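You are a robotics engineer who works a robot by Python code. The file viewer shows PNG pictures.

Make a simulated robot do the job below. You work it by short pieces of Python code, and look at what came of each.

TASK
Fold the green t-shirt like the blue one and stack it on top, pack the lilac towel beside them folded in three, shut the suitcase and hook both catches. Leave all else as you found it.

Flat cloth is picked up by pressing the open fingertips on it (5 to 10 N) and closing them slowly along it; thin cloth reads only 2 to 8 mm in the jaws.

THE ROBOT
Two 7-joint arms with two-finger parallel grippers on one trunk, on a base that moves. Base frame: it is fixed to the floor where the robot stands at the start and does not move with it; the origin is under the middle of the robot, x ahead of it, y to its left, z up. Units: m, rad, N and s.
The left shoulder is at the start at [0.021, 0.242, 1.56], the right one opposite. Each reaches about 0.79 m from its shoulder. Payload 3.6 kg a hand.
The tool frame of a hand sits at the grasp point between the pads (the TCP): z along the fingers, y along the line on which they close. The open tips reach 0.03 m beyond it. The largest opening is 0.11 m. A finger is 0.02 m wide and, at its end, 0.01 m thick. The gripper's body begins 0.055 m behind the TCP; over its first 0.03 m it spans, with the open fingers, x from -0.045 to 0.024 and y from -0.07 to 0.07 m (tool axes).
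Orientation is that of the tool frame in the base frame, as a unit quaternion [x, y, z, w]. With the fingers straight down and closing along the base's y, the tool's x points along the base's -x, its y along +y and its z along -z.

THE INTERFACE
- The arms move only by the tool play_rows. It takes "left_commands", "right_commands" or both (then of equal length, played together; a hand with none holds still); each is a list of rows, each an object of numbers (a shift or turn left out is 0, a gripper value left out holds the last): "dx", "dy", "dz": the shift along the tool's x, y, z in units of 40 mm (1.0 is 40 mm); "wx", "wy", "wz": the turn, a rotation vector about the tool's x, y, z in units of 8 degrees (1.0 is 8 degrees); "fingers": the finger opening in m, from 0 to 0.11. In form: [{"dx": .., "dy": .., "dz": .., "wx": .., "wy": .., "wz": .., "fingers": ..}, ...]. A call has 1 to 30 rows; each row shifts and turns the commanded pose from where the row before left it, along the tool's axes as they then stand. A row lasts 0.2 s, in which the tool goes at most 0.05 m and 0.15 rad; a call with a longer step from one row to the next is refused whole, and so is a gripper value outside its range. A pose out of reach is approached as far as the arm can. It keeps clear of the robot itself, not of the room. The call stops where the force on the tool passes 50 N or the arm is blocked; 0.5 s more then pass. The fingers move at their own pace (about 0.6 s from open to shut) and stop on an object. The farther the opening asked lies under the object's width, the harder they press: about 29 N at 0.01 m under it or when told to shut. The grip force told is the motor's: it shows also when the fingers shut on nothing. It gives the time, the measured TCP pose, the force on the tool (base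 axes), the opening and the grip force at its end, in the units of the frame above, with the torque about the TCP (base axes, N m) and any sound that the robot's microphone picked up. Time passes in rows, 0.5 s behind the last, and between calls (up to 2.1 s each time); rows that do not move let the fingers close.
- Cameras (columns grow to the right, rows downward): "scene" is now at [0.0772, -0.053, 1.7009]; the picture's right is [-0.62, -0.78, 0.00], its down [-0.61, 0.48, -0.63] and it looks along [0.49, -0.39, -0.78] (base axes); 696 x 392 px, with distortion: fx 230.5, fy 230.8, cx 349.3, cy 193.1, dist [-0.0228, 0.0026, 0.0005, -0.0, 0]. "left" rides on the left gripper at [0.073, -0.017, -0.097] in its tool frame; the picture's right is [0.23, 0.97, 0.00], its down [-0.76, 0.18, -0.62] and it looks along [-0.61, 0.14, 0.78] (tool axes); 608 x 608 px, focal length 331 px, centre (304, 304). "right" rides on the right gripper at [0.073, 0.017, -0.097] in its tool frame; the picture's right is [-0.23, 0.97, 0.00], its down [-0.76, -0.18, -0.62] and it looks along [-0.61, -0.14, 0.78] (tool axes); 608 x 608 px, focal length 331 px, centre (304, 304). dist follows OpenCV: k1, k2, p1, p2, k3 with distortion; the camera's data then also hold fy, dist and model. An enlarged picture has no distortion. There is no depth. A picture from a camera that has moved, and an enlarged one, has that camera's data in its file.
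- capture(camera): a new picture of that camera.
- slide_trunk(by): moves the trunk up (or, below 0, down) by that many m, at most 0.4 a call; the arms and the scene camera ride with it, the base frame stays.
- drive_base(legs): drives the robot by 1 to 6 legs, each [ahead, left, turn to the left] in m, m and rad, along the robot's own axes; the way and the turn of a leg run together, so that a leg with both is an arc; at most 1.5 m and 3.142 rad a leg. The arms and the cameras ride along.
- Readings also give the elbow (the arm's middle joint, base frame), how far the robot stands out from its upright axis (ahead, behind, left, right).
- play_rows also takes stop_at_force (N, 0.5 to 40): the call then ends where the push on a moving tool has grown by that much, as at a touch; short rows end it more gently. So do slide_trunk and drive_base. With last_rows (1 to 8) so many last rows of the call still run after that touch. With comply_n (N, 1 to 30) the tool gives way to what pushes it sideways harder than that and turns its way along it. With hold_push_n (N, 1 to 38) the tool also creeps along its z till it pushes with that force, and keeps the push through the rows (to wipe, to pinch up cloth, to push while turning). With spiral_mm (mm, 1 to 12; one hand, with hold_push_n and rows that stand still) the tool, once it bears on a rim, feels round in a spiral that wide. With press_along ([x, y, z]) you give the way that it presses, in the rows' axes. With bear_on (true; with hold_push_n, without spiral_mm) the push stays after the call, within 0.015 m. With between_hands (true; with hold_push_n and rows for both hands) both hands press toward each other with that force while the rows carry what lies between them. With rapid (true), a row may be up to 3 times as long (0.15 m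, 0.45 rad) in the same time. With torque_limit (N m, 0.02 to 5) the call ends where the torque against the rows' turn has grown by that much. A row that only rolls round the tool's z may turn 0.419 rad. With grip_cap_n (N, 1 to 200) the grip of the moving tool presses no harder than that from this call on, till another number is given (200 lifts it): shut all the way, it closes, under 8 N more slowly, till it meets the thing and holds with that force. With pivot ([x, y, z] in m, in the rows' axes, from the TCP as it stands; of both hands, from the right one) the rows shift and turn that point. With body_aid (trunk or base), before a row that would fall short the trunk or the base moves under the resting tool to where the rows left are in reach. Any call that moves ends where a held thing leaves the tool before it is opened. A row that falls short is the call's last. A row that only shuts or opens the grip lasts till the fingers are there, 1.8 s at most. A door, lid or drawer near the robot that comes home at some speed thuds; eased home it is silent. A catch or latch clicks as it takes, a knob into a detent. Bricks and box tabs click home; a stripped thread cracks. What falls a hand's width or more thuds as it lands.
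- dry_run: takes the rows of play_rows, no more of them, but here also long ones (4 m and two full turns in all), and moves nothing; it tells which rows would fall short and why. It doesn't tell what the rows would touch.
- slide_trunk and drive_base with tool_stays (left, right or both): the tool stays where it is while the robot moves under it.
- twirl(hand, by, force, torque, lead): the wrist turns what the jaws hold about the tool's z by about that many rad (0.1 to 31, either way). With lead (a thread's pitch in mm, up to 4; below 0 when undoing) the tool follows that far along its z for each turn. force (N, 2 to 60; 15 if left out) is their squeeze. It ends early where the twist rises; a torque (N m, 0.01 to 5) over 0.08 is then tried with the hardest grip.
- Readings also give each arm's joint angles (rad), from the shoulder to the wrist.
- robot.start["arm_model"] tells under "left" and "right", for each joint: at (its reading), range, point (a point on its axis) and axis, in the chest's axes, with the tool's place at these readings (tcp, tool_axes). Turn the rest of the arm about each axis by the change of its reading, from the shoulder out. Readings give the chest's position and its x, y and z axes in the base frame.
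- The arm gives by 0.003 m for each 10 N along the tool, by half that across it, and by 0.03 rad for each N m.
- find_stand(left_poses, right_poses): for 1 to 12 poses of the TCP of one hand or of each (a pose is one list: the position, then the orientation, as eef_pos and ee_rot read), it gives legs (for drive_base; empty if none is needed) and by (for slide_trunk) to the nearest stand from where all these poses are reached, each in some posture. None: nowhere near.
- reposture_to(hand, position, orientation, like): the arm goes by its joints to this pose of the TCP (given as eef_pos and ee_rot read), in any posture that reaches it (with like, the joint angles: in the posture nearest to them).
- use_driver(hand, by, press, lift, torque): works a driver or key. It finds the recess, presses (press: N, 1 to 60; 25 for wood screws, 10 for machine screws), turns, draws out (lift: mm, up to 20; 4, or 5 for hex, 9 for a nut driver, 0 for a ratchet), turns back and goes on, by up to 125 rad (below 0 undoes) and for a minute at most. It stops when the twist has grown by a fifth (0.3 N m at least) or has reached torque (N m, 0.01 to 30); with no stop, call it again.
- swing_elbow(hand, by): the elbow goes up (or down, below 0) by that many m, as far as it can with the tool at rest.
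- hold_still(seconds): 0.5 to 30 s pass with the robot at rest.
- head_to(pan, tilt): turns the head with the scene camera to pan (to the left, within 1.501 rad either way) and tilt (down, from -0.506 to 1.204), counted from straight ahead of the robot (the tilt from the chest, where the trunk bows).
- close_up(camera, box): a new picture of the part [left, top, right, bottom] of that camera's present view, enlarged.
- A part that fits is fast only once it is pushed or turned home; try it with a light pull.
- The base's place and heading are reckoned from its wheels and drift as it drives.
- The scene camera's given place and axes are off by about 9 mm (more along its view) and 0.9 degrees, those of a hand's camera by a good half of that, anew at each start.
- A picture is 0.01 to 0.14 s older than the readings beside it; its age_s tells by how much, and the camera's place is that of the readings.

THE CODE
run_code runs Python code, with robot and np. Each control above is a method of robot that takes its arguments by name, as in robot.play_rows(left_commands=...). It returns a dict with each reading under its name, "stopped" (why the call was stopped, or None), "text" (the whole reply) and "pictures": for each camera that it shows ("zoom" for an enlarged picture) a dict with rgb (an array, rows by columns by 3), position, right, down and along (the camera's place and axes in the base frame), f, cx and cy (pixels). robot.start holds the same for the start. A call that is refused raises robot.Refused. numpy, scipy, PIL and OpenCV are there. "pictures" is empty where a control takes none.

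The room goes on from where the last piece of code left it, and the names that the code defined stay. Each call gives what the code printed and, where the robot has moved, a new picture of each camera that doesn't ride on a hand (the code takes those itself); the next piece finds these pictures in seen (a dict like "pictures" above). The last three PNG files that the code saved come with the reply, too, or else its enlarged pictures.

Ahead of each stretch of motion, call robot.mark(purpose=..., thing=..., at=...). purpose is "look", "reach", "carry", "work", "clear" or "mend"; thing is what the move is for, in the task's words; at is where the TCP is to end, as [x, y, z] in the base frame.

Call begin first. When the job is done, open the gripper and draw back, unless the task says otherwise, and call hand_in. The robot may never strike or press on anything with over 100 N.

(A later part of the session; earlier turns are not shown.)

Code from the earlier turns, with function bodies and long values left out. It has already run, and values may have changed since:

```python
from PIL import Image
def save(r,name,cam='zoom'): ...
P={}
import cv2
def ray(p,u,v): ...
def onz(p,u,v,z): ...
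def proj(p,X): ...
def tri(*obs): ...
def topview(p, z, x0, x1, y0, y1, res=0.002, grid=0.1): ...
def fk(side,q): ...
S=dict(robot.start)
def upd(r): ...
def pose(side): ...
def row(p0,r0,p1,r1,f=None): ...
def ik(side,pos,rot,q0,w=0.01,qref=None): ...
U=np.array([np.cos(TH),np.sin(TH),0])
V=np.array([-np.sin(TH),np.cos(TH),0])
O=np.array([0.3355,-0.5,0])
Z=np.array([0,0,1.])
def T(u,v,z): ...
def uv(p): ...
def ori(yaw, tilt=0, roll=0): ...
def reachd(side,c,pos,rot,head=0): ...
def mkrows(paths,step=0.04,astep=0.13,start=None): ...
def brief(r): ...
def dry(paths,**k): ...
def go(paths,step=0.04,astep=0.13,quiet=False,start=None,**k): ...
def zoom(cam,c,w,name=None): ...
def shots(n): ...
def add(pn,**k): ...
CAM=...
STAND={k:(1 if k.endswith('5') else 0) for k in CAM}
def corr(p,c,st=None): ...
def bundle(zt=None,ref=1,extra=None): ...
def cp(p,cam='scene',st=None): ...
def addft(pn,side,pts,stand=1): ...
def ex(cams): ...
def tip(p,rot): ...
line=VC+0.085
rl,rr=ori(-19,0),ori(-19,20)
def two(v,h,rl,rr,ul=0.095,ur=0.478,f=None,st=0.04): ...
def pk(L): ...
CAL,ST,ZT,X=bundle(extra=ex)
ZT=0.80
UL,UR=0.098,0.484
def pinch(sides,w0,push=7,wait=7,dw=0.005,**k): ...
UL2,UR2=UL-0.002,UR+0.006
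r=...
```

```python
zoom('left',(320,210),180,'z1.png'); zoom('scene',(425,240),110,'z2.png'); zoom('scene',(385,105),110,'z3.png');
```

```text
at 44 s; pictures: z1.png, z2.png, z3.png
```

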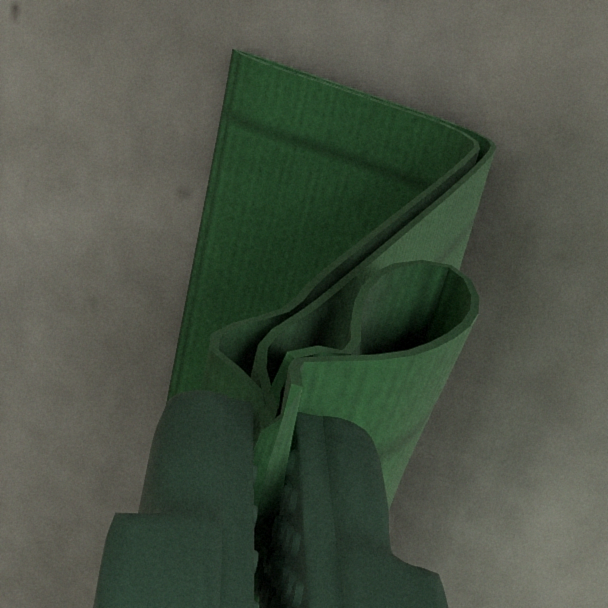

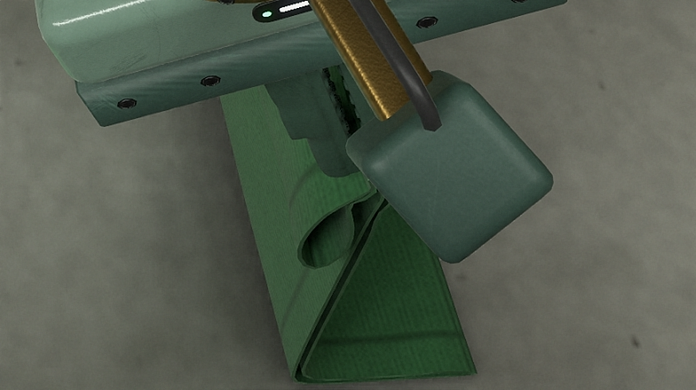

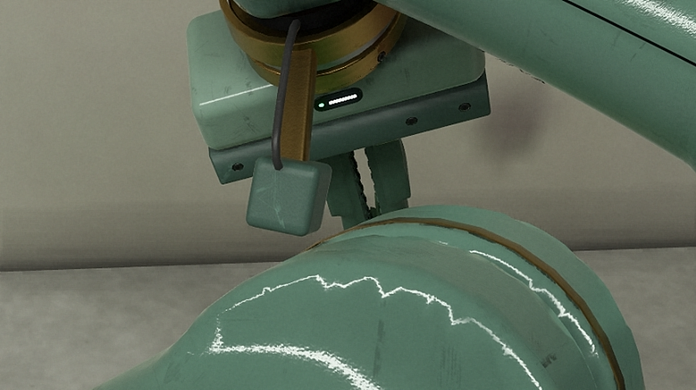

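```python
print(uv(onz(cp(P['l8'],'left'),374,162,0.806)),uv(onz(cp(P['l8'],'left'),300,135,0.803)))
RL,RR=ori(-19,0,-28),ori(-19,30,-17)
pa=pk([two(1.005,0.155,ori(-19,0,-25),ori(-19,22,-20),UL2,UR2,st=0.02),two(1.07,0.08,ori(-19,0,-25),ori(-19,26,-18),UL2,UR2,st=0.02),two(1.143,0.02,RL,RR,UL2,UR2,st=0.02)])
t=dry(pa)
if 'every row' in t:
    robot.mark(purpose='work',thing='green t-shirt',at=pa['left'][-1][0].tolist())
    r=go(pa); shots(9)
```

```text
[0.0848 0.9607 0.806 ] [0.0841 0.8917 0.803 ]
rows 12 | right hand would fall short: row 12 (row 12: the arm is stretched; short by 0.017 m and 0.017 rad; the last pose is in reach with the trunk moved by -0.1 m; with body_aid the robot looks for a place from which the rows are in reach)
at 44 s; pictures: scene
```

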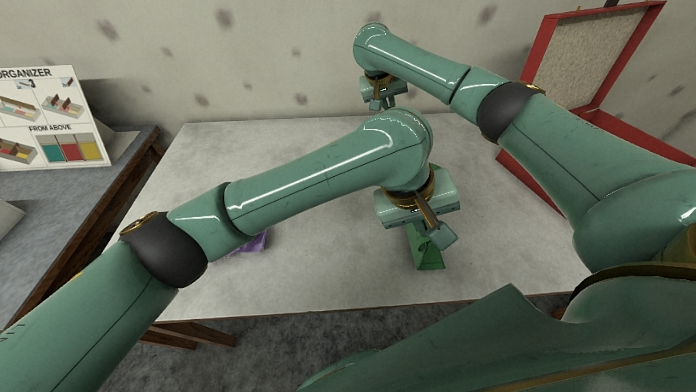

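```python
RL,RR=ori(-19,0,-28),ori(-19,32,-9)
pa=pk([two(1.005,0.155,ori(-19,0,-25),ori(-19,22,-18),UL2,UR2,st=0.02),two(1.07,0.08,ori(-19,0,-25),ori(-19,27,-13),UL2,UR2,st=0.02),two(1.140,0.02,RL,RR,UL2-0.003,UR2-0.003,st=0.02)])
t=dry(pa)
if 'every row' in t:
    robot.mark(purpose='work',thing='green t-shirt',at=pa['left'][-1][0].tolist())
    r=go(pa); shots(9)
```

```text
rows 12 | every row is in reach
t: 46.5
left_eef_pos: [0.7985, 0.5614, 0.8466]
left_ee_rot: [0.157, 0.958, -0.236, -0.04]
left_ft_force: [0.8, -0.3, -0.1]
left_width: 0.0036
left_grip_force: 20.8
left_joint angles: [0.895, 0.239, -1.316, 1.782, 1.51, -1.559, 1.499]
left_elbow: [0.751, 0.923, 0.9901]
right_eef_pos: [1.154, 0.4298, 0.8453]
right_ee_rot: [0.179, 0.942, -0.119, 0.257]
right_ft_force: [-1.5, 0.4, 0.0]
right_width: 0.0063
right_grip_force: 4.3
right_joint angles: [1.248, 0.15, -1.285, 0.688, 0.944, -1.372, 1.464]
right_elbow: [0.814, 0.375, 1.079]
left joints allow a turn about the tool's z of: [4.363, -1.396]
right joints allow a turn about the tool's z of: [1.571, -4.538]
robot x, y, heading: [0.4629, 0.6364, -0.003]
stands out: [0.72, 0.31, 0.35, 0.34]
chest position: [0.5107, 0.6355, 1.2098]
at 47 s; pictures: scene, s.png, l.png, r.png
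```

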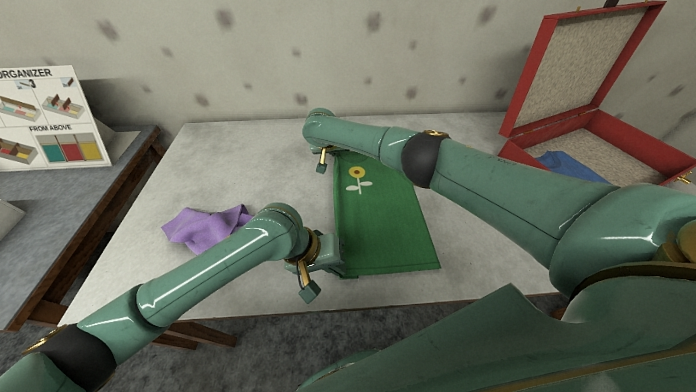

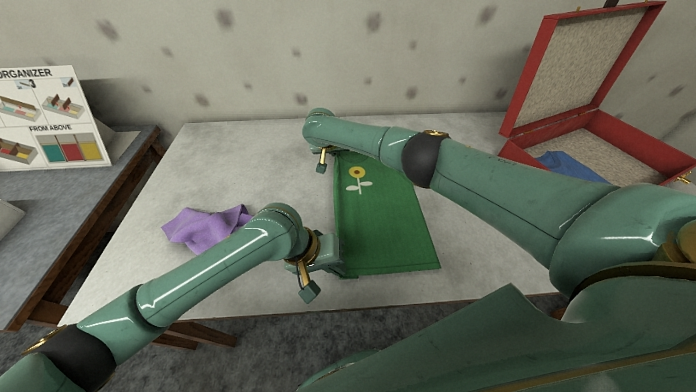

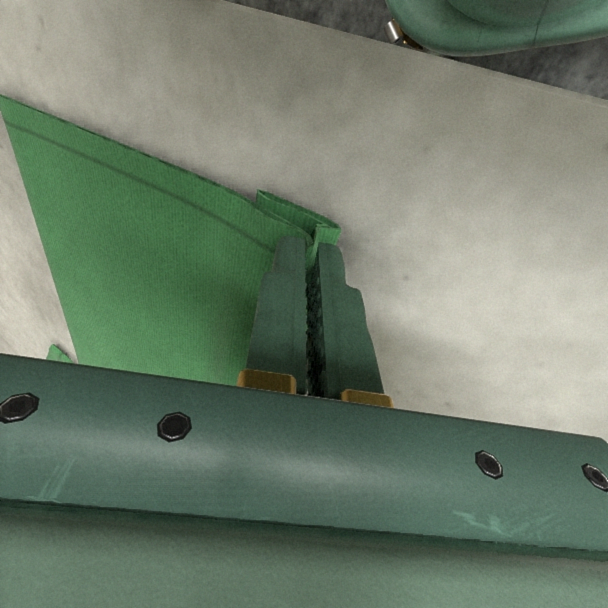

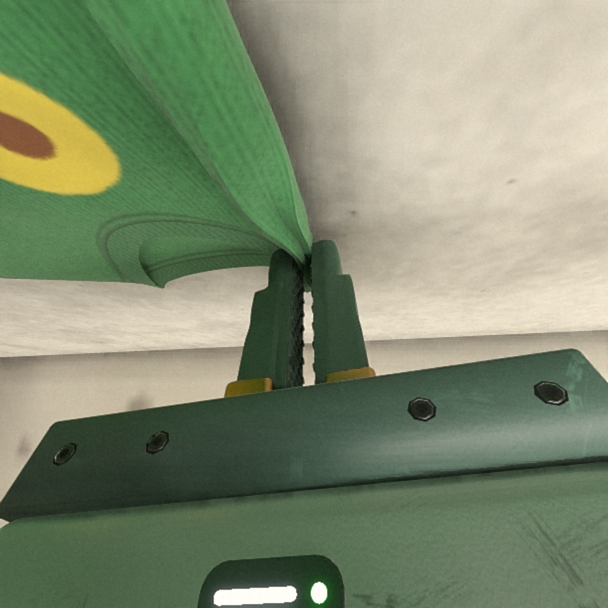

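```python
robot.mark(purpose='clear',thing='green t-shirt',at=tip(T(UL,1.15,ZT+0.07),RL).tolist())
pl,pr=pose('left')[0],pose('right')[0]
pa={'left':[(pl,RL,0.025),(pl+0.004*Z,RL,0.025),(pl+0.018*V+0.025*Z,RL,0.03,0.015),(pl+0.02*V+0.06*Z,ori(-19,0,-20),0.05)],
    'right':[(pr,RR,0.025),(pr+0.004*Z,RR,0.025),(pr+0.012*V+0.025*Z-0.008*U,RR,0.03,0.015),(pr+0.012*V+0.06*Z-0.015*U,ori(-19,26,-5),0.05)]}
dry(pa)
r=go(pa); shots(10)
P['g10']=zoom('scene',(385,212),260,'z1.png')
```

```text
rows 6 | every row is in reach
t: 49.3
left_eef_pos: [0.8045, 0.5807, 0.9066]
left_ee_rot: [0.164, 0.97, -0.175, -0.025]
left_ft_force: [0.1, -0.1, -0.2]
left_width: 0.0498
left_grip_force: 0.0
left_joint angles: [1.1, 0.251, -1.36, 1.909, 1.686, -1.747, 1.744]
left_elbow: [0.7889, 0.9269, 1.038]
right_eef_pos: [1.144, 0.4462, 0.9049]
right_ee_rot: [0.171, 0.958, -0.08, 0.216]
right_ft_force: [-0.6, 0.2, -0.1]
right_width: 0.0501
right_grip_force: 0.1
right_joint angles: [1.309, 0.241, -1.213, 0.915, 1.164, -1.611, 1.501]
right_elbow: [0.82, 0.3462, 1.0989]
left joints allow a turn about the tool's z of: [4.712, -1.222]
right joints allow a turn about the tool's z of: [1.571, -4.538]
robot x, y, heading: [0.4629, 0.6364, -0.001]
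stands out: [0.71, 0.31, 0.35, 0.37]
chest position: [0.5109, 0.6356, 1.2095]
at 49 s; pictures: scene, l.png, r.png, z1.png
```

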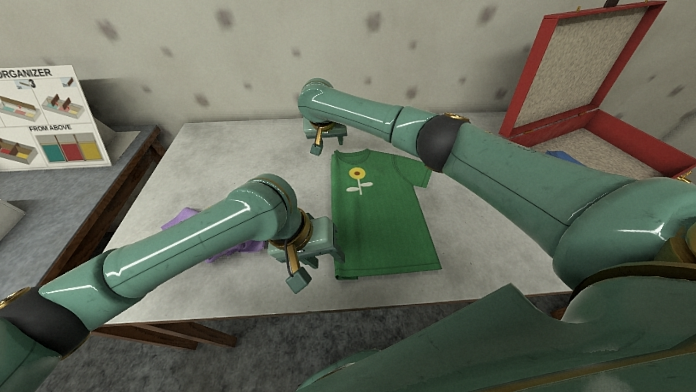

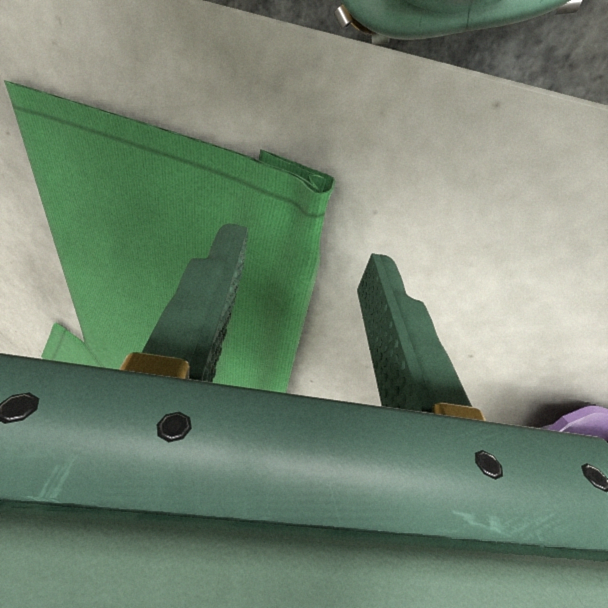

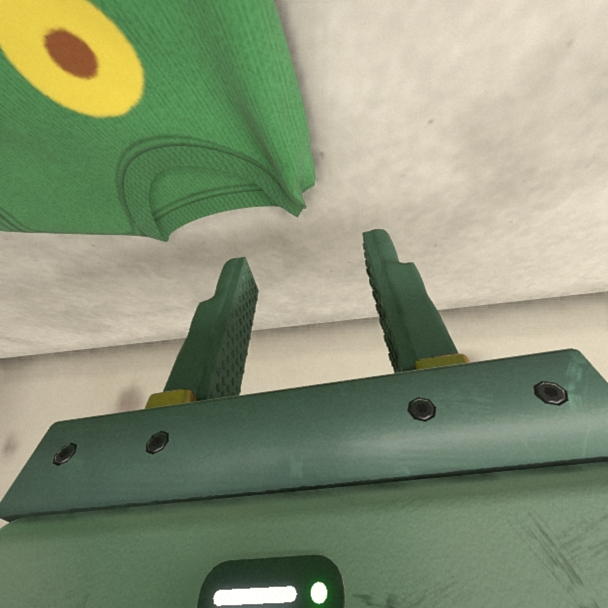

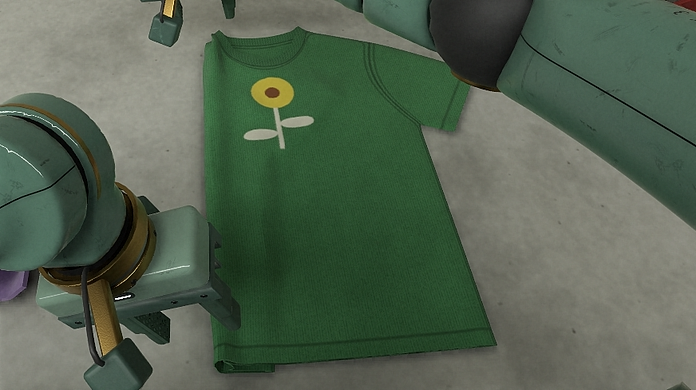

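```python
def tv(p,z,u0,u1,v0,v1,res=0.001,grid=0.05):
    us=np.arange(u1,u0,-res); vs=np.arange(v1,v0,-res); A,B=np.meshgrid(us,vs,indexing='ij')
    W=O+A.reshape(-1,1)*U+B.reshape(-1,1)*V+z*Z
    m=proj(p,W).reshape(A.shape+(2,)).astype(np.float32)
    im=cv2.remap(np.ascontiguousarray(p['rgb']),m[...,0],m[...,1],cv2.INTER_CUBIC)
    for a in np.arange(np.ceil(u0/grid)*grid,u1,grid):
        i=int(round((u1-a)/res)); cv2.putText(im,'%.2f'%a,(2,i+4),0,0.4,(255,255,0),1)
        for b in np.arange(np.ceil(v0/grid)*grid,v1,grid):
            cv2.drawMarker(im,(int(round((v1-b)/res)),i),(255,255,0),cv2.MARKER_CROSS,5,1)
    for b in np.arange(np.ceil(v0/grid)*grid,v1,grid): cv2.putText(im,'%.2f'%b,(int(round((v1-b)/res))-14,12),0,0.4,(255,255,0),1)
    return im
Image.fromarray(tv(cp(P['g10']),0.808,0.03,0.58,0.78,1.25,res=0.0007)).save('top.png')
zoom('left',(295,180),130,'z1.png'); zoom('scene',(350,158),60,'z2.png');
for k,xy in dict(flower=(272,93),stem=(283,149),nkR=(298,26),nkL=(219,30),hemR=(496,345),pitR=(420,125),edge1=(205,50),edge2=(206,180),edge3=(214,360)).items(): print(k,uv(onz(cp(P['g10']),*xy,0.808)))
```

```text
flower [0.4015 1.0775 0.808 ]
stem [0.3148 1.0725 0.808 ]
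nkR [0.5219 1.0323 0.808 ]
nkL [0.5206 1.1379 0.808 ]
hemR [0.0813 0.9048 0.808 ]
pitR [0.3398 0.9111 0.808 ]
edge1 [0.4829 1.157  0.808 ]
edge2 [0.2778 1.1593 0.808 ]
edge3 [0.0842 1.1556 0.808 ]
at 49 s; pictures: top.png, z1.png, z2.png
```

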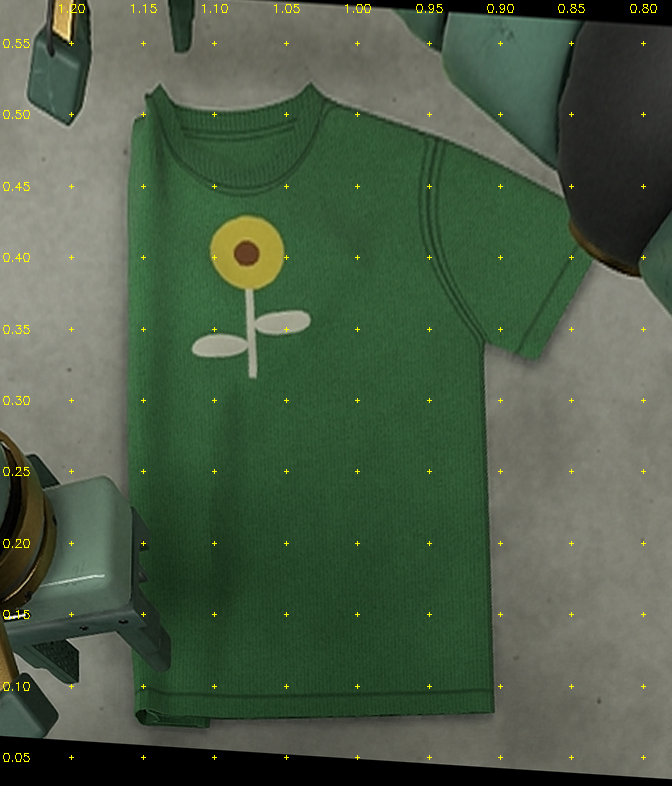

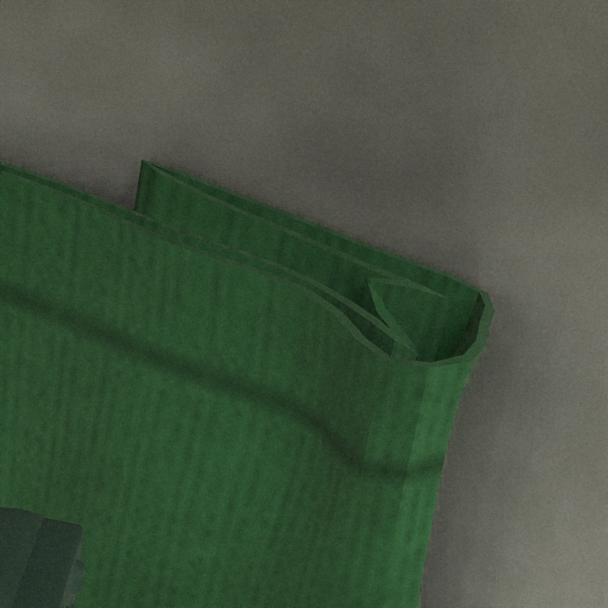

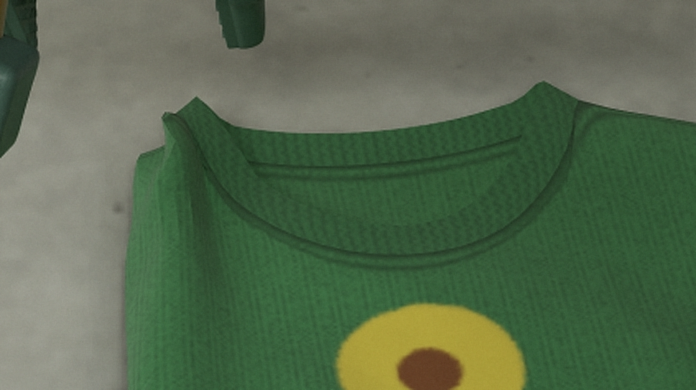

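```python
d=-0.11*V+0.015*U
robot.mark(purpose='reach',thing='green t-shirt',at=tip(T(UL,0.987,ZT),rl).tolist())
r=upd(robot.drive_base(legs=[[float(d[0]),float(d[1]),0.0]])); brief(r)
def two2(vl,vr,h,rl,rr,ul=UL,ur=UR,f=None,st=0.04):
    return (tip(T(ul,vl,ZT+h),rl),rl,f,st),(tip(T(ur,vr,ZT+h),rr),rr,f,st)
rl,rr=ori(-19,0),ori(-19,15)
dry(pk([two2(0.987,0.997,0.03,rl,rr),two2(0.987,0.997,0.0,rl,rr),two2(1.13,1.135,0.15,ori(-19,0,20),ori(-19,18,22)),two2(1.003,1.012,0.02,ori(-19,0,22),ori(-19,18,28))]))
shots(11)
```

```text
t: 51.1
left_eef_pos: [0.7831, 0.4698, 0.9066]
left_ee_rot: [0.164, 0.97, -0.175, -0.025]
left_ft_force: [0.2, 0.0, -0.1]
left_width: 0.0498
left_grip_force: 0.2
left_joint angles: [1.1, 0.251, -1.36, 1.909, 1.686, -1.747, 1.745]
left_elbow: [0.7679, 0.8159, 1.0381]
right_eef_pos: [1.1229, 0.3351, 0.905]
right_ee_rot: [0.171, 0.958, -0.08, 0.216]
right_ft_force: [-0.5, 0.4, -0.1]
right_width: 0.0501
right_grip_force: 0.0
right_joint angles: [1.309, 0.241, -1.213, 0.915, 1.164, -1.611, 1.501]
right_elbow: [0.7979, 0.2351, 1.0991]
robot x, y, heading: [0.4438, 0.5225, -0.002]
stands out: [0.71, 0.3, 0.35, 0.37]
chest position: [0.4893, 0.5254, 1.2094]
rows 14 | every row is in reach
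at 51 s; pictures: scene, s.png, l.png, r.png
```

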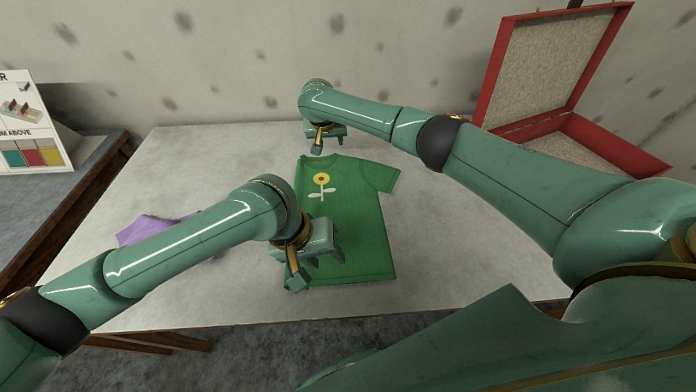

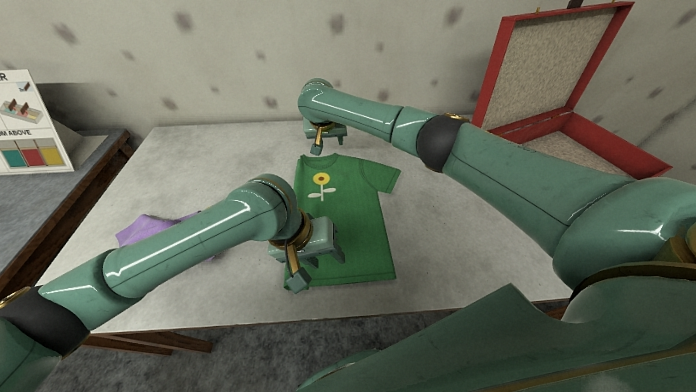

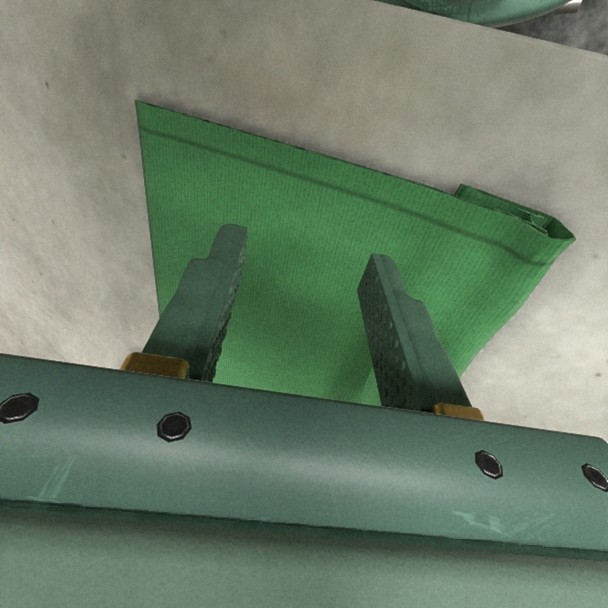

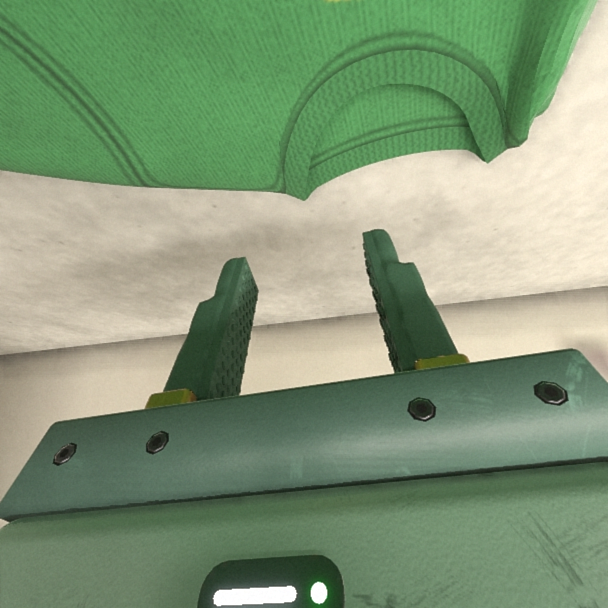

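```python
print('left',[uv(onz(cp(P['l11'],'left'),u,v,0.804)) for u,v in((136,100),(300,146),(459,184))], uv(onz(cp(P['l11'],'left'),575,238,0.82)))
print('right',[uv(onz(cp(P['r11'],'right'),u,v,0.805)) for u,v in((304,199),(487,162),(240,190),(150,186),(40,176))])
```

```text
left [array([0.0871, 0.9037, 0.804 ]), array([0.0827, 1.0149, 0.804 ]), array([0.0762, 1.103 , 0.804 ])] [0.0797 1.1582 0.82  ]
right [array([0.5248, 1.0338, 0.805 ]), array([0.5237, 1.1421, 0.805 ]), array([0.5066, 0.9974, 0.805 ]), array([0.4892, 0.9464, 0.805 ]), array([0.4658, 0.8907, 0.805 ])]
at 51 s; pictures: none, as the robot has not moved
```

```python
UL,UR=0.101,0.482; vl,vr=0.988,0.998
robot.mark(purpose='reach',thing='green t-shirt',at=tip(T(UL,vl,ZT),rl).tolist())
r=go(pk([two2(vl+0.005,vr+0.008,0.04,rl,rr,UL,UR),two2(vl,vr,0.012,rl,rr,UL,UR,st=0.02)]),quiet=True)
def pinch(shift,w0,push=7,wait=3,dw=0.006,wend=0.012,**k):
    """shift: {side: +1/-1/0}: tool moves along its y by half the closing"""
    cmd={}
    for s,sg in shift.items():
        rows=[{'fingers':w0} for _ in range(wait)]; w=w0
        while w-dw>=wend-1e-6:
            w-=dw; rows.append({'fingers':float(w),'dy':sg*dw/2/0.04})
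        rows+=[{'fingers':0.0,'dy':sg*0.003/0.04},{'fingers':0.0}]
        cmd[s+'_commands']=rows
    r=upd(robot.play_rows(**cmd,hold_push_n=push,**k)); brief(r); return r
r=pinch({'left':1,'right':1},0.05)
shots(12)
```

```text
t: 54.9
left_eef_pos: [0.7589, 0.4197, 0.8349]
left_ee_rot: [0.164, 0.986, -0.001, 0.002]
left_ft_force: [0.0, -1.8, 6.0]
left_width: 0.006
left_grip_force: 3.7
left_joint angles: [1.152, -0.093, -1.651, 1.576, 1.627, -1.885, 1.97]
left_elbow: [0.7708, 0.708, 1.045]
right_eef_pos: [1.117, 0.308, 0.8367]
right_ee_rot: [0.164, 0.978, -0.021, 0.131]
right_ft_force: [-1.3, -1.2, 7.1]
right_width: 0.0066
right_grip_force: 5.3
right_joint angles: [1.264, 0.166, -1.121, 0.546, 1.26, -1.393, 1.105]
right_elbow: [0.796, 0.257, 1.0871]
left joints allow a turn about the tool's z of: [4.887, -1.047]
right joints allow a turn about the tool's z of: [1.92, -4.014]
robot x, y, heading: [0.4437, 0.5224, -0.002]
stands out: [0.7, 0.3, 0.3, 0.34]
chest position: [0.4881, 0.5254, 1.2096]
at 55 s; pictures: scene, s.png, l.png, r.png
```

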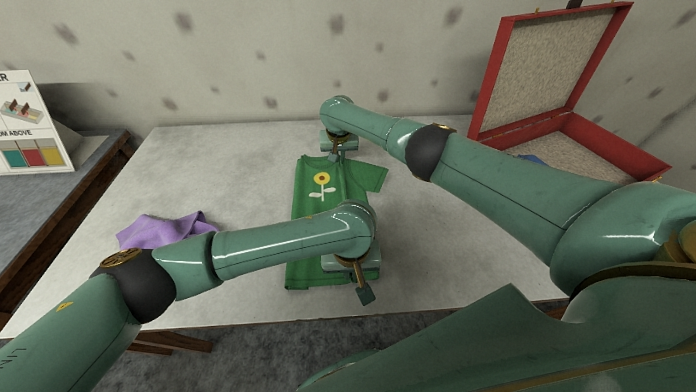

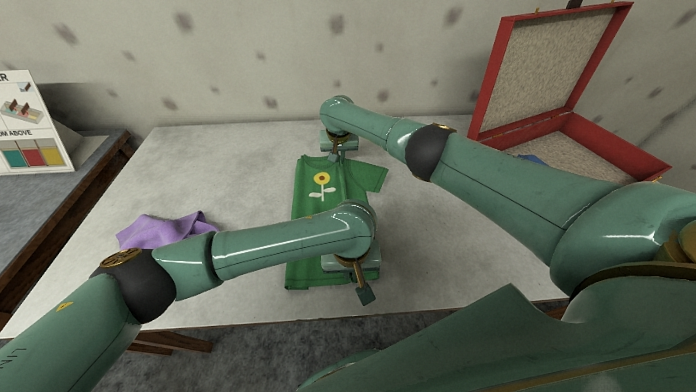

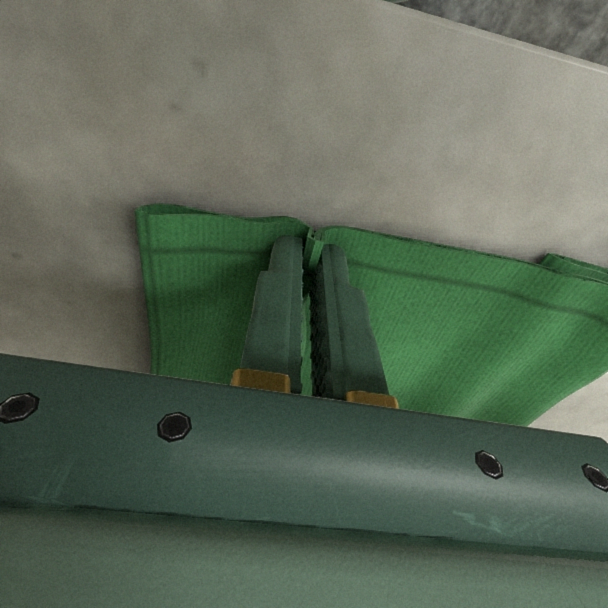

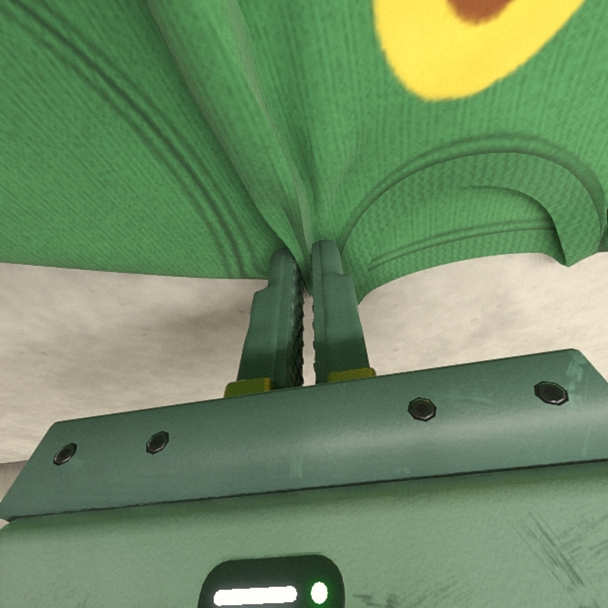

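```python
UL2,UR2=UL-0.002,UR+0.005
pa=pk([two2(1.025,1.036,0.04,ori(-19,0,5),ori(-19,15,5),UL,UR2,f=0.0,st=0.02),two2(1.065,1.073,0.10,ori(-19,0,14),ori(-19,16,14),UL2,UR2,f=0.0,st=0.025),two2(1.125,1.13,0.148,ori(-19,0,22),ori(-19,18,24),UL2,UR2,f=0.0,st=0.025)])
robot.mark(purpose='work',thing='green t-shirt',at=pa['left'][-1][0].tolist())
r=go(pa); shots(13)
zoom('left',(320,240),260,'z1.png');
```

```text
t: 56.9
left_eef_pos: [0.7931, 0.5221, 0.9727]
left_ee_rot: [0.161, 0.969, 0.187, 0.03]
left_ft_force: [0.6, -0.6, -0.3]
left_width: 0.0036
left_grip_force: 28.9
left_joint angles: [1.705, -0.009, -1.763, 1.838, 2.288, -2.203, 2.3]
left_elbow: [0.82, 0.735, 1.2041]
right_eef_pos: [1.1527, 0.4019, 0.9709]
right_ee_rot: [0.126, 0.959, 0.176, 0.183]
right_ft_force: [-0.8, 0.6, -0.4]
right_width: 0.0063
right_grip_force: 4.9
right_joint angles: [1.351, 0.19, -0.923, 0.78, 1.431, -1.412, 1.08]
right_elbow: [0.806, 0.2471, 1.119]
left joints allow a turn about the tool's z of: [5.76, -1.396]
right joints allow a turn about the tool's z of: [1.92, -4.014]
robot x, y, heading: [0.4437, 0.5224, -0.002]
stands out: [0.73, 0.3, 0.3, 0.36]
chest position: [0.4891, 0.5249, 1.2102]
at 58 s; pictures: scene, l.png, r.png, z1.png
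```

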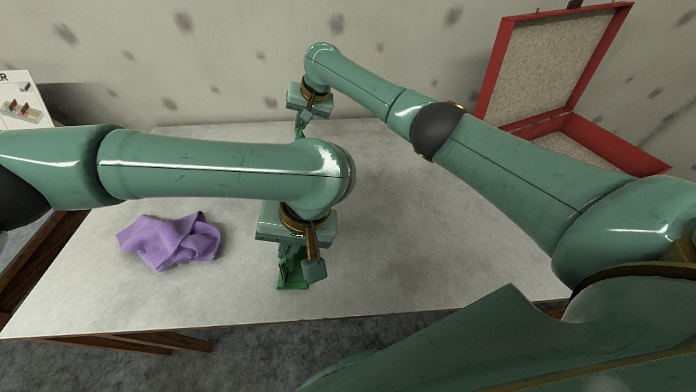

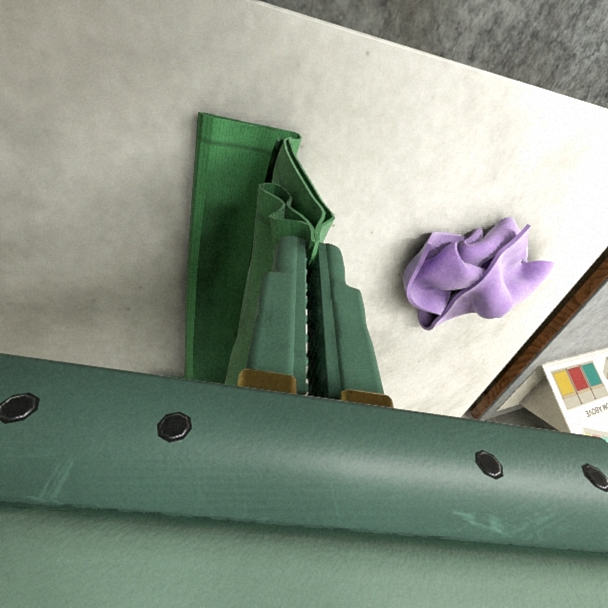

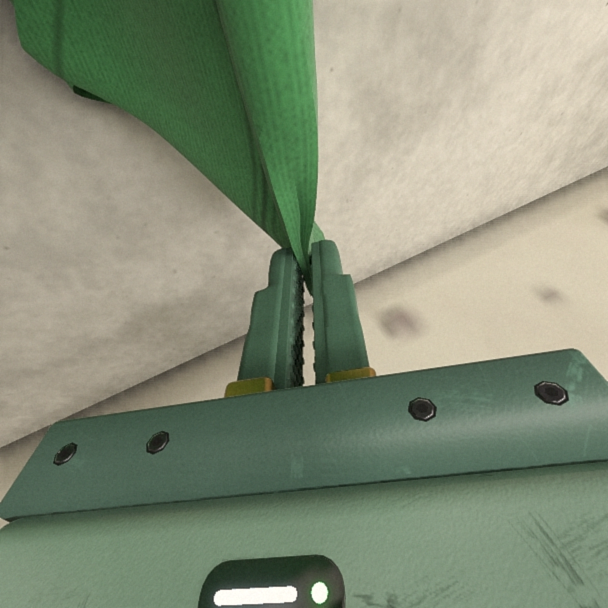

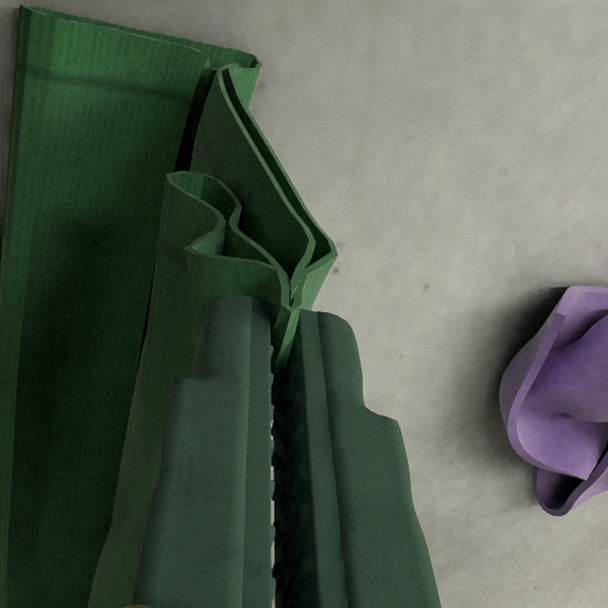

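```python
print([uv(onz(cp(P['l13'],'left'),u,v,0.805)) for u,v in((300,137),(198,112))], uv(onz(cp(P['r13'],'right'),20,42,0.812)))
RL,RR=ori(-19,0,24),ori(-19,18,30)
pa=pk([two2(1.10,1.105,0.132,ori(-19,0,22),ori(-19,18,24),UL2,UR2,st=0.02),two2(1.052,1.058,0.078,ori(-19,0,22),ori(-19,18,26),UL2,UR2,st=0.02),two2(0.997,1.004,0.022,RL,RR,UL2,UR2,st=0.02)])
t=dry(pa)
if 'every row' in t:
    robot.mark(purpose='work',thing='green t-shirt',at=pa['left'][-1][0].tolist())
    r=go(pa); shots(14)
```

```text
[array([0.0816, 1.1745, 0.805 ]), array([0.0768, 1.1019, 0.805 ])] [0.421  1.0562 0.812 ]
rows 10 | every row is in reach
t: 60.7
left_eef_pos: [0.7489, 0.3995, 0.8487]
left_ee_rot: [0.166, 0.963, 0.208, 0.033]
left_ft_force: [0.5, -0.3, -0.2]
left_width: 0.0036
left_grip_force: 29.3
left_joint angles: [1.002, -0.412, -1.583, 1.229, 1.911, -2.705, 2.416]
left_elbow: [0.719, 0.615, 1.031]
right_eef_pos: [1.1093, 0.2793, 0.8465]
right_ee_rot: [0.122, 0.948, 0.226, 0.19]
right_ft_force: [-0.6, 0.6, 0.2]
right_width: 0.0063
right_grip_force: 4.6
right_joint angles: [1.04, 0.471, -0.836, 0.904, 1.532, -1.141, 0.691]
right_elbow: [0.747, 0.1612, 1.046]
left joints allow a turn about the tool's z of: [0.698, -0.524]
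right joints allow a turn about the tool's z of: [2.269, -3.665]
robot x, y, heading: [0.4438, 0.5224, -0.002]
stands out: [0.69, 0.3, 0.31, 0.44]
chest position: [0.489, 0.5247, 1.2094]
at 61 s; pictures: scene, s.png, l.png, r.png
```

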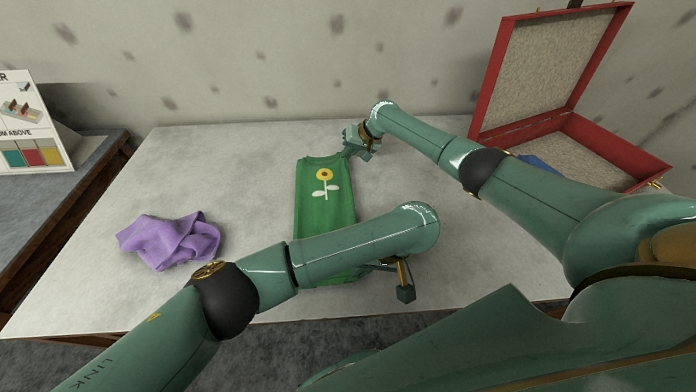

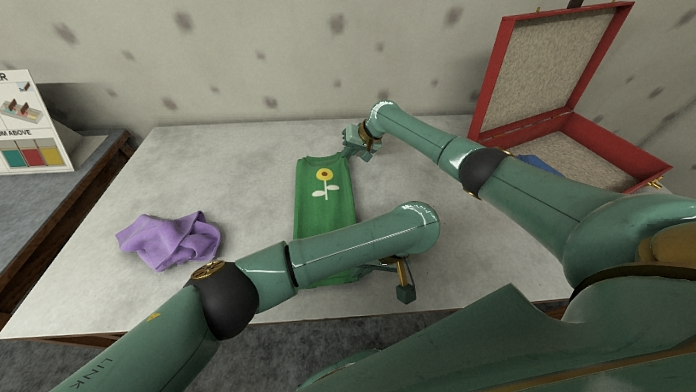

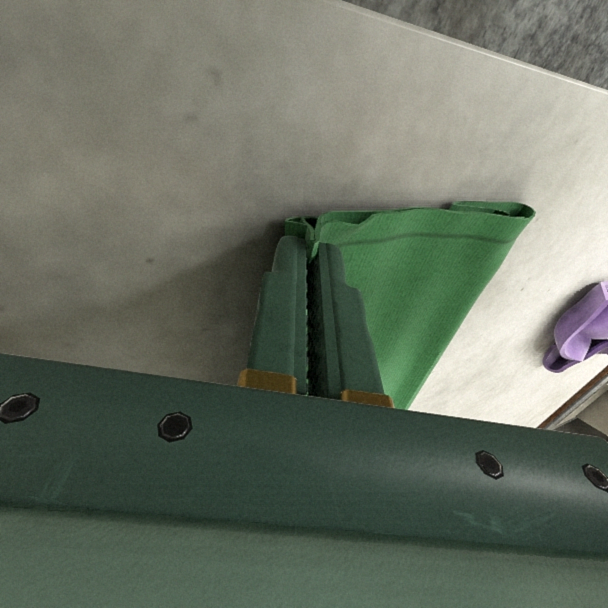

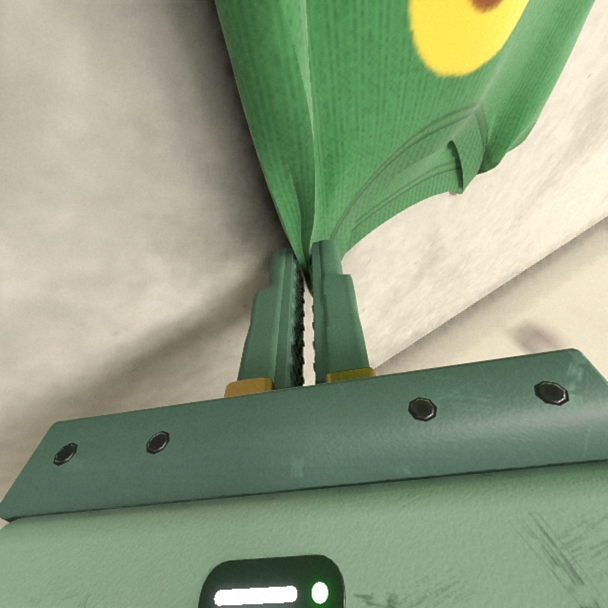

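```python
robot.mark(purpose='clear',thing='green t-shirt',at=tip(T(UL,0.99,ZT+0.07),RL).tolist())
pl,pr=pose('left')[0],pose('right')[0]
pa={'left':[(pl,RL,0.025),(pl+0.004*Z,RL,0.025),(pl-0.006*V+0.028*Z,ori(-19,0,18),0.03,0.015),(pl+0.02*V+0.07*Z+0.02*U,ori(-25,0,8),0.05)],
    'right':[(pr,RR,0.025),(pr+0.004*Z,RR,0.025),(pr-0.016*V+0.025*Z-0.006*U,RR,0.03,0.015),(pr-0.03*V+0.065*Z-0.03*U,ori(-10,18,20),0.05)]}
ML,MR=ori(-109,18),ori(71,18)
pb={'left':[(tip(T(0.29,1.20,ZT+0.09),ML),ML,0.06)],'right':[(tip(T(0.29,0.95,ZT+0.09),MR),MR,0.06)]}
t=dry({s:pa[s]+pb[s] for s in pa})
if 'every row' in t:
    r=go(pa,quiet=True)
    robot.mark(purpose='reach',thing='green t-shirt',at=tip(T(0.29,1.14,ZT),ML).tolist())
    r=go(pb); shots(15)
    P['g15']=zoom('scene',(325,220),270,'z1.png')
```

```text
rows 18 | every row is in reach
t: 66.7
left_eef_pos: [1.0027, 0.5498, 0.918]
left_ee_rot: [0.803, 0.575, -0.128, 0.09]
left_ft_force: [0.2, 0.0, -0.1]
left_width: 0.0594
left_grip_force: 0.0
left_joint angles: [1.115, 0.042, -0.752, 1.051, 1.681, -2.121, -0.478]
left_elbow: [0.7809, 0.7591, 1.052]
right_eef_pos: [0.9153, 0.2947, 0.9185]
right_ee_rot: [-0.574, 0.804, 0.092, 0.126]
right_ft_force: [0.0, 0.2, 0.0]
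right_width: 0.0603
right_grip_force: 0.0
right_joint angles: [0.962, 0.901, -0.953, 1.862, 1.808, -1.689, 0.065]
right_elbow: [0.6762, 0.053, 1.077]
left joints allow a turn about the tool's z of: [2.443, -3.491]
right joints allow a turn about the tool's z of: [2.967, -3.142]
robot x, y, heading: [0.4437, 0.5224, -0.002]
stands out: [0.63, 0.3, 0.31, 0.55]
chest position: [0.489, 0.5249, 1.2095]
at 67 s; pictures: scene, l.png, r.png, z1.png
```

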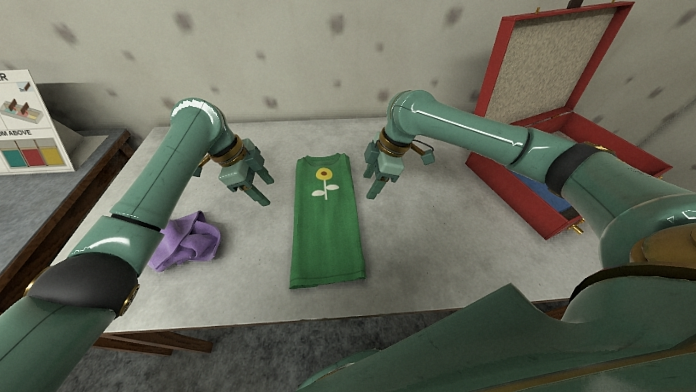

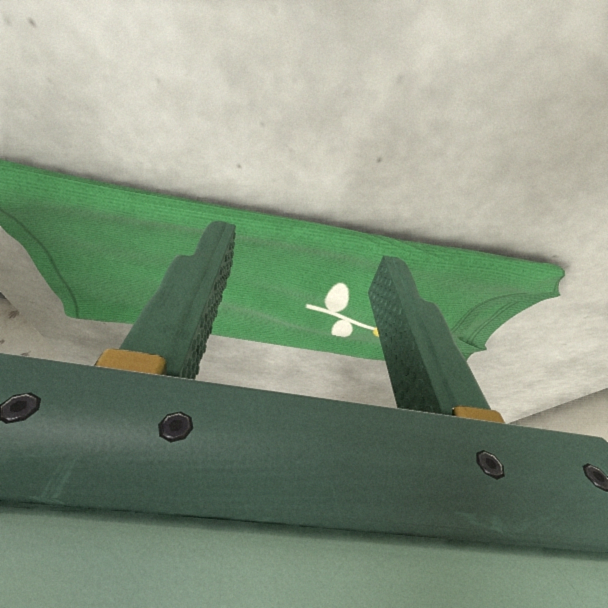

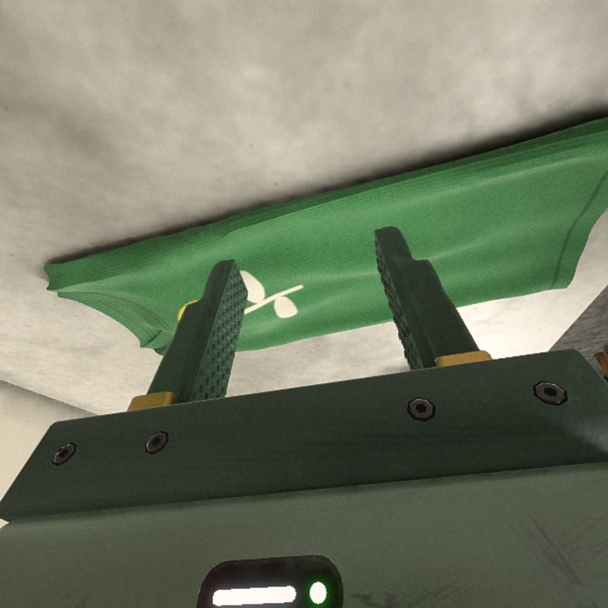

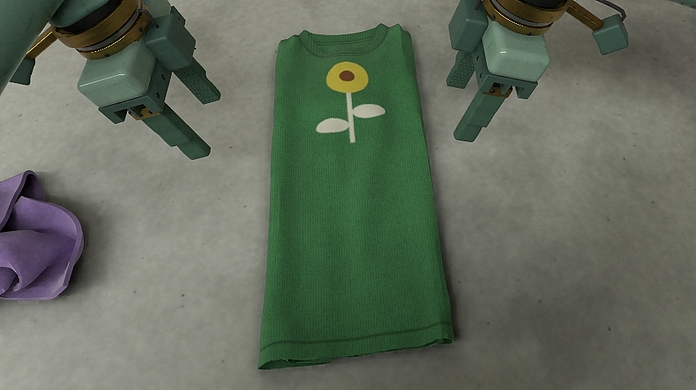

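```python
Image.fromarray(tv(cp(P['g15']),0.812,0.03,0.58,0.90,1.25,res=0.0007)).save('top.png')
zoom('scene',(327,275),100,'z1.png');
print('left',[uv(onz(cp(P['l15'],'left'),u,v,0.808)) for u,v in((10,161),(150,187),(300,218),(450,246),(560,265),(559,295))])
print('right',[uv(onz(cp(P['r15'],'right'),u,v,0.81)) for u,v in((47,266),(200,230),(300,202),(400,172),(600,120))])
```

```text
left [array([0.1084, 1.1474, 0.808 ]), array([0.1915, 1.1507, 0.808 ]), array([0.2895, 1.152 , 0.808 ]), array([0.3982, 1.1561, 0.808 ]), array([0.4842, 1.1607, 0.808 ]), array([0.5123, 1.1307, 0.808 ])]
right [array([0.4912, 0.9849, 0.81  ]), array([0.3669, 0.9835, 0.81  ]), array([0.2944, 0.9792, 0.81  ]), array([0.23 , 0.974, 0.81 ]), array([0.1201, 0.9702, 0.81  ])]
at 67 s; pictures: top.png, z1.png
```

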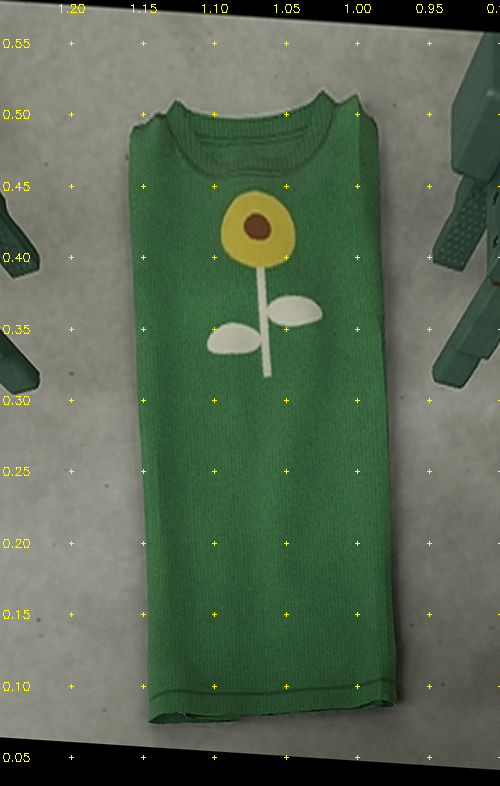

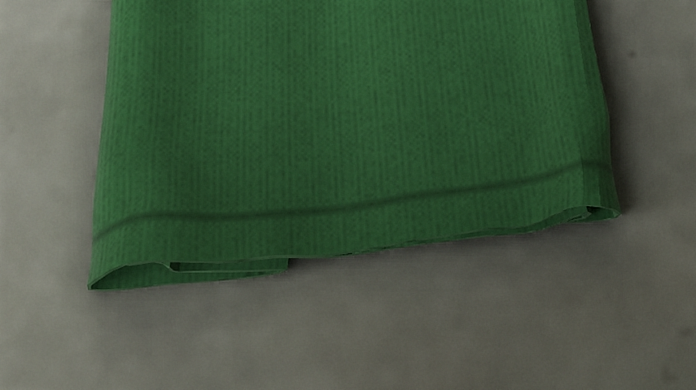

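```python
ML,MR=ori(-107,10),ori(73,10)
pL,pR=T(0.289,1.130,ZT),T(0.294,1.002,ZT)
pa={'left':[(tip(pL+0.05*Z+0.015*V,ML),ML,0.06),(tip(pL+0.02*Z,ML),ML,0.06,0.02)],'right':[(tip(pR+0.05*Z-0.012*V,MR),MR,0.06),(tip(pR+0.02*Z,MR),MR,0.06,0.02)]}
t=dry(pa)
if 'every row' in t:
    robot.mark(purpose='reach',thing='green t-shirt',at=tip(pL,ML).tolist())
    go(pa,quiet=True)
    r=pinch({'left':0,'right':0},0.06,push=8,wait=4,wend=0.018)
    shots(16)
```

```text
rows 4 | every row is in reach
t: 87.1
left_eef_pos: [0.9773, 0.4752, 0.8375]
left_ee_rot: [0.802, 0.591, -0.067, 0.055]
left_ft_force: [1.6, 0.3, 8.4]
left_mean force: [0.28, 0.2, 7.62]
left_width: 0.0075
left_grip_force: 17.0
left_joint angles: [1.065, -0.166, -0.908, 0.827, 1.34, -1.831, -0.543]
left_elbow: [0.764, 0.6921, 1.041]
right_eef_pos: [0.9392, 0.349, 0.8377]
right_ee_rot: [-0.593, 0.8, 0.053, 0.074]
right_ft_force: [0.2, 0.8, 7.5]
right_mean force: [-0.28, -0.42, 7.51]
right_width: 0.0069
right_grip_force: 21.8
right_joint angles: [0.962, 0.625, -1.089, 1.599, 1.59, -1.702, 0.061]
right_elbow: [0.715, 0.121, 1.037]
left joints allow a turn about the tool's z of: [2.443, -3.665]
right joints allow a turn about the tool's z of: [2.793, -2.967]
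robot x, y, heading: [0.4438, 0.5224, -0.002]
stands out: [0.6, 0.3, 0.3, 0.48]
chest position: [0.488, 0.5253, 1.2094]
at 87 s; pictures: scene, s.png, l.png, r.png
```

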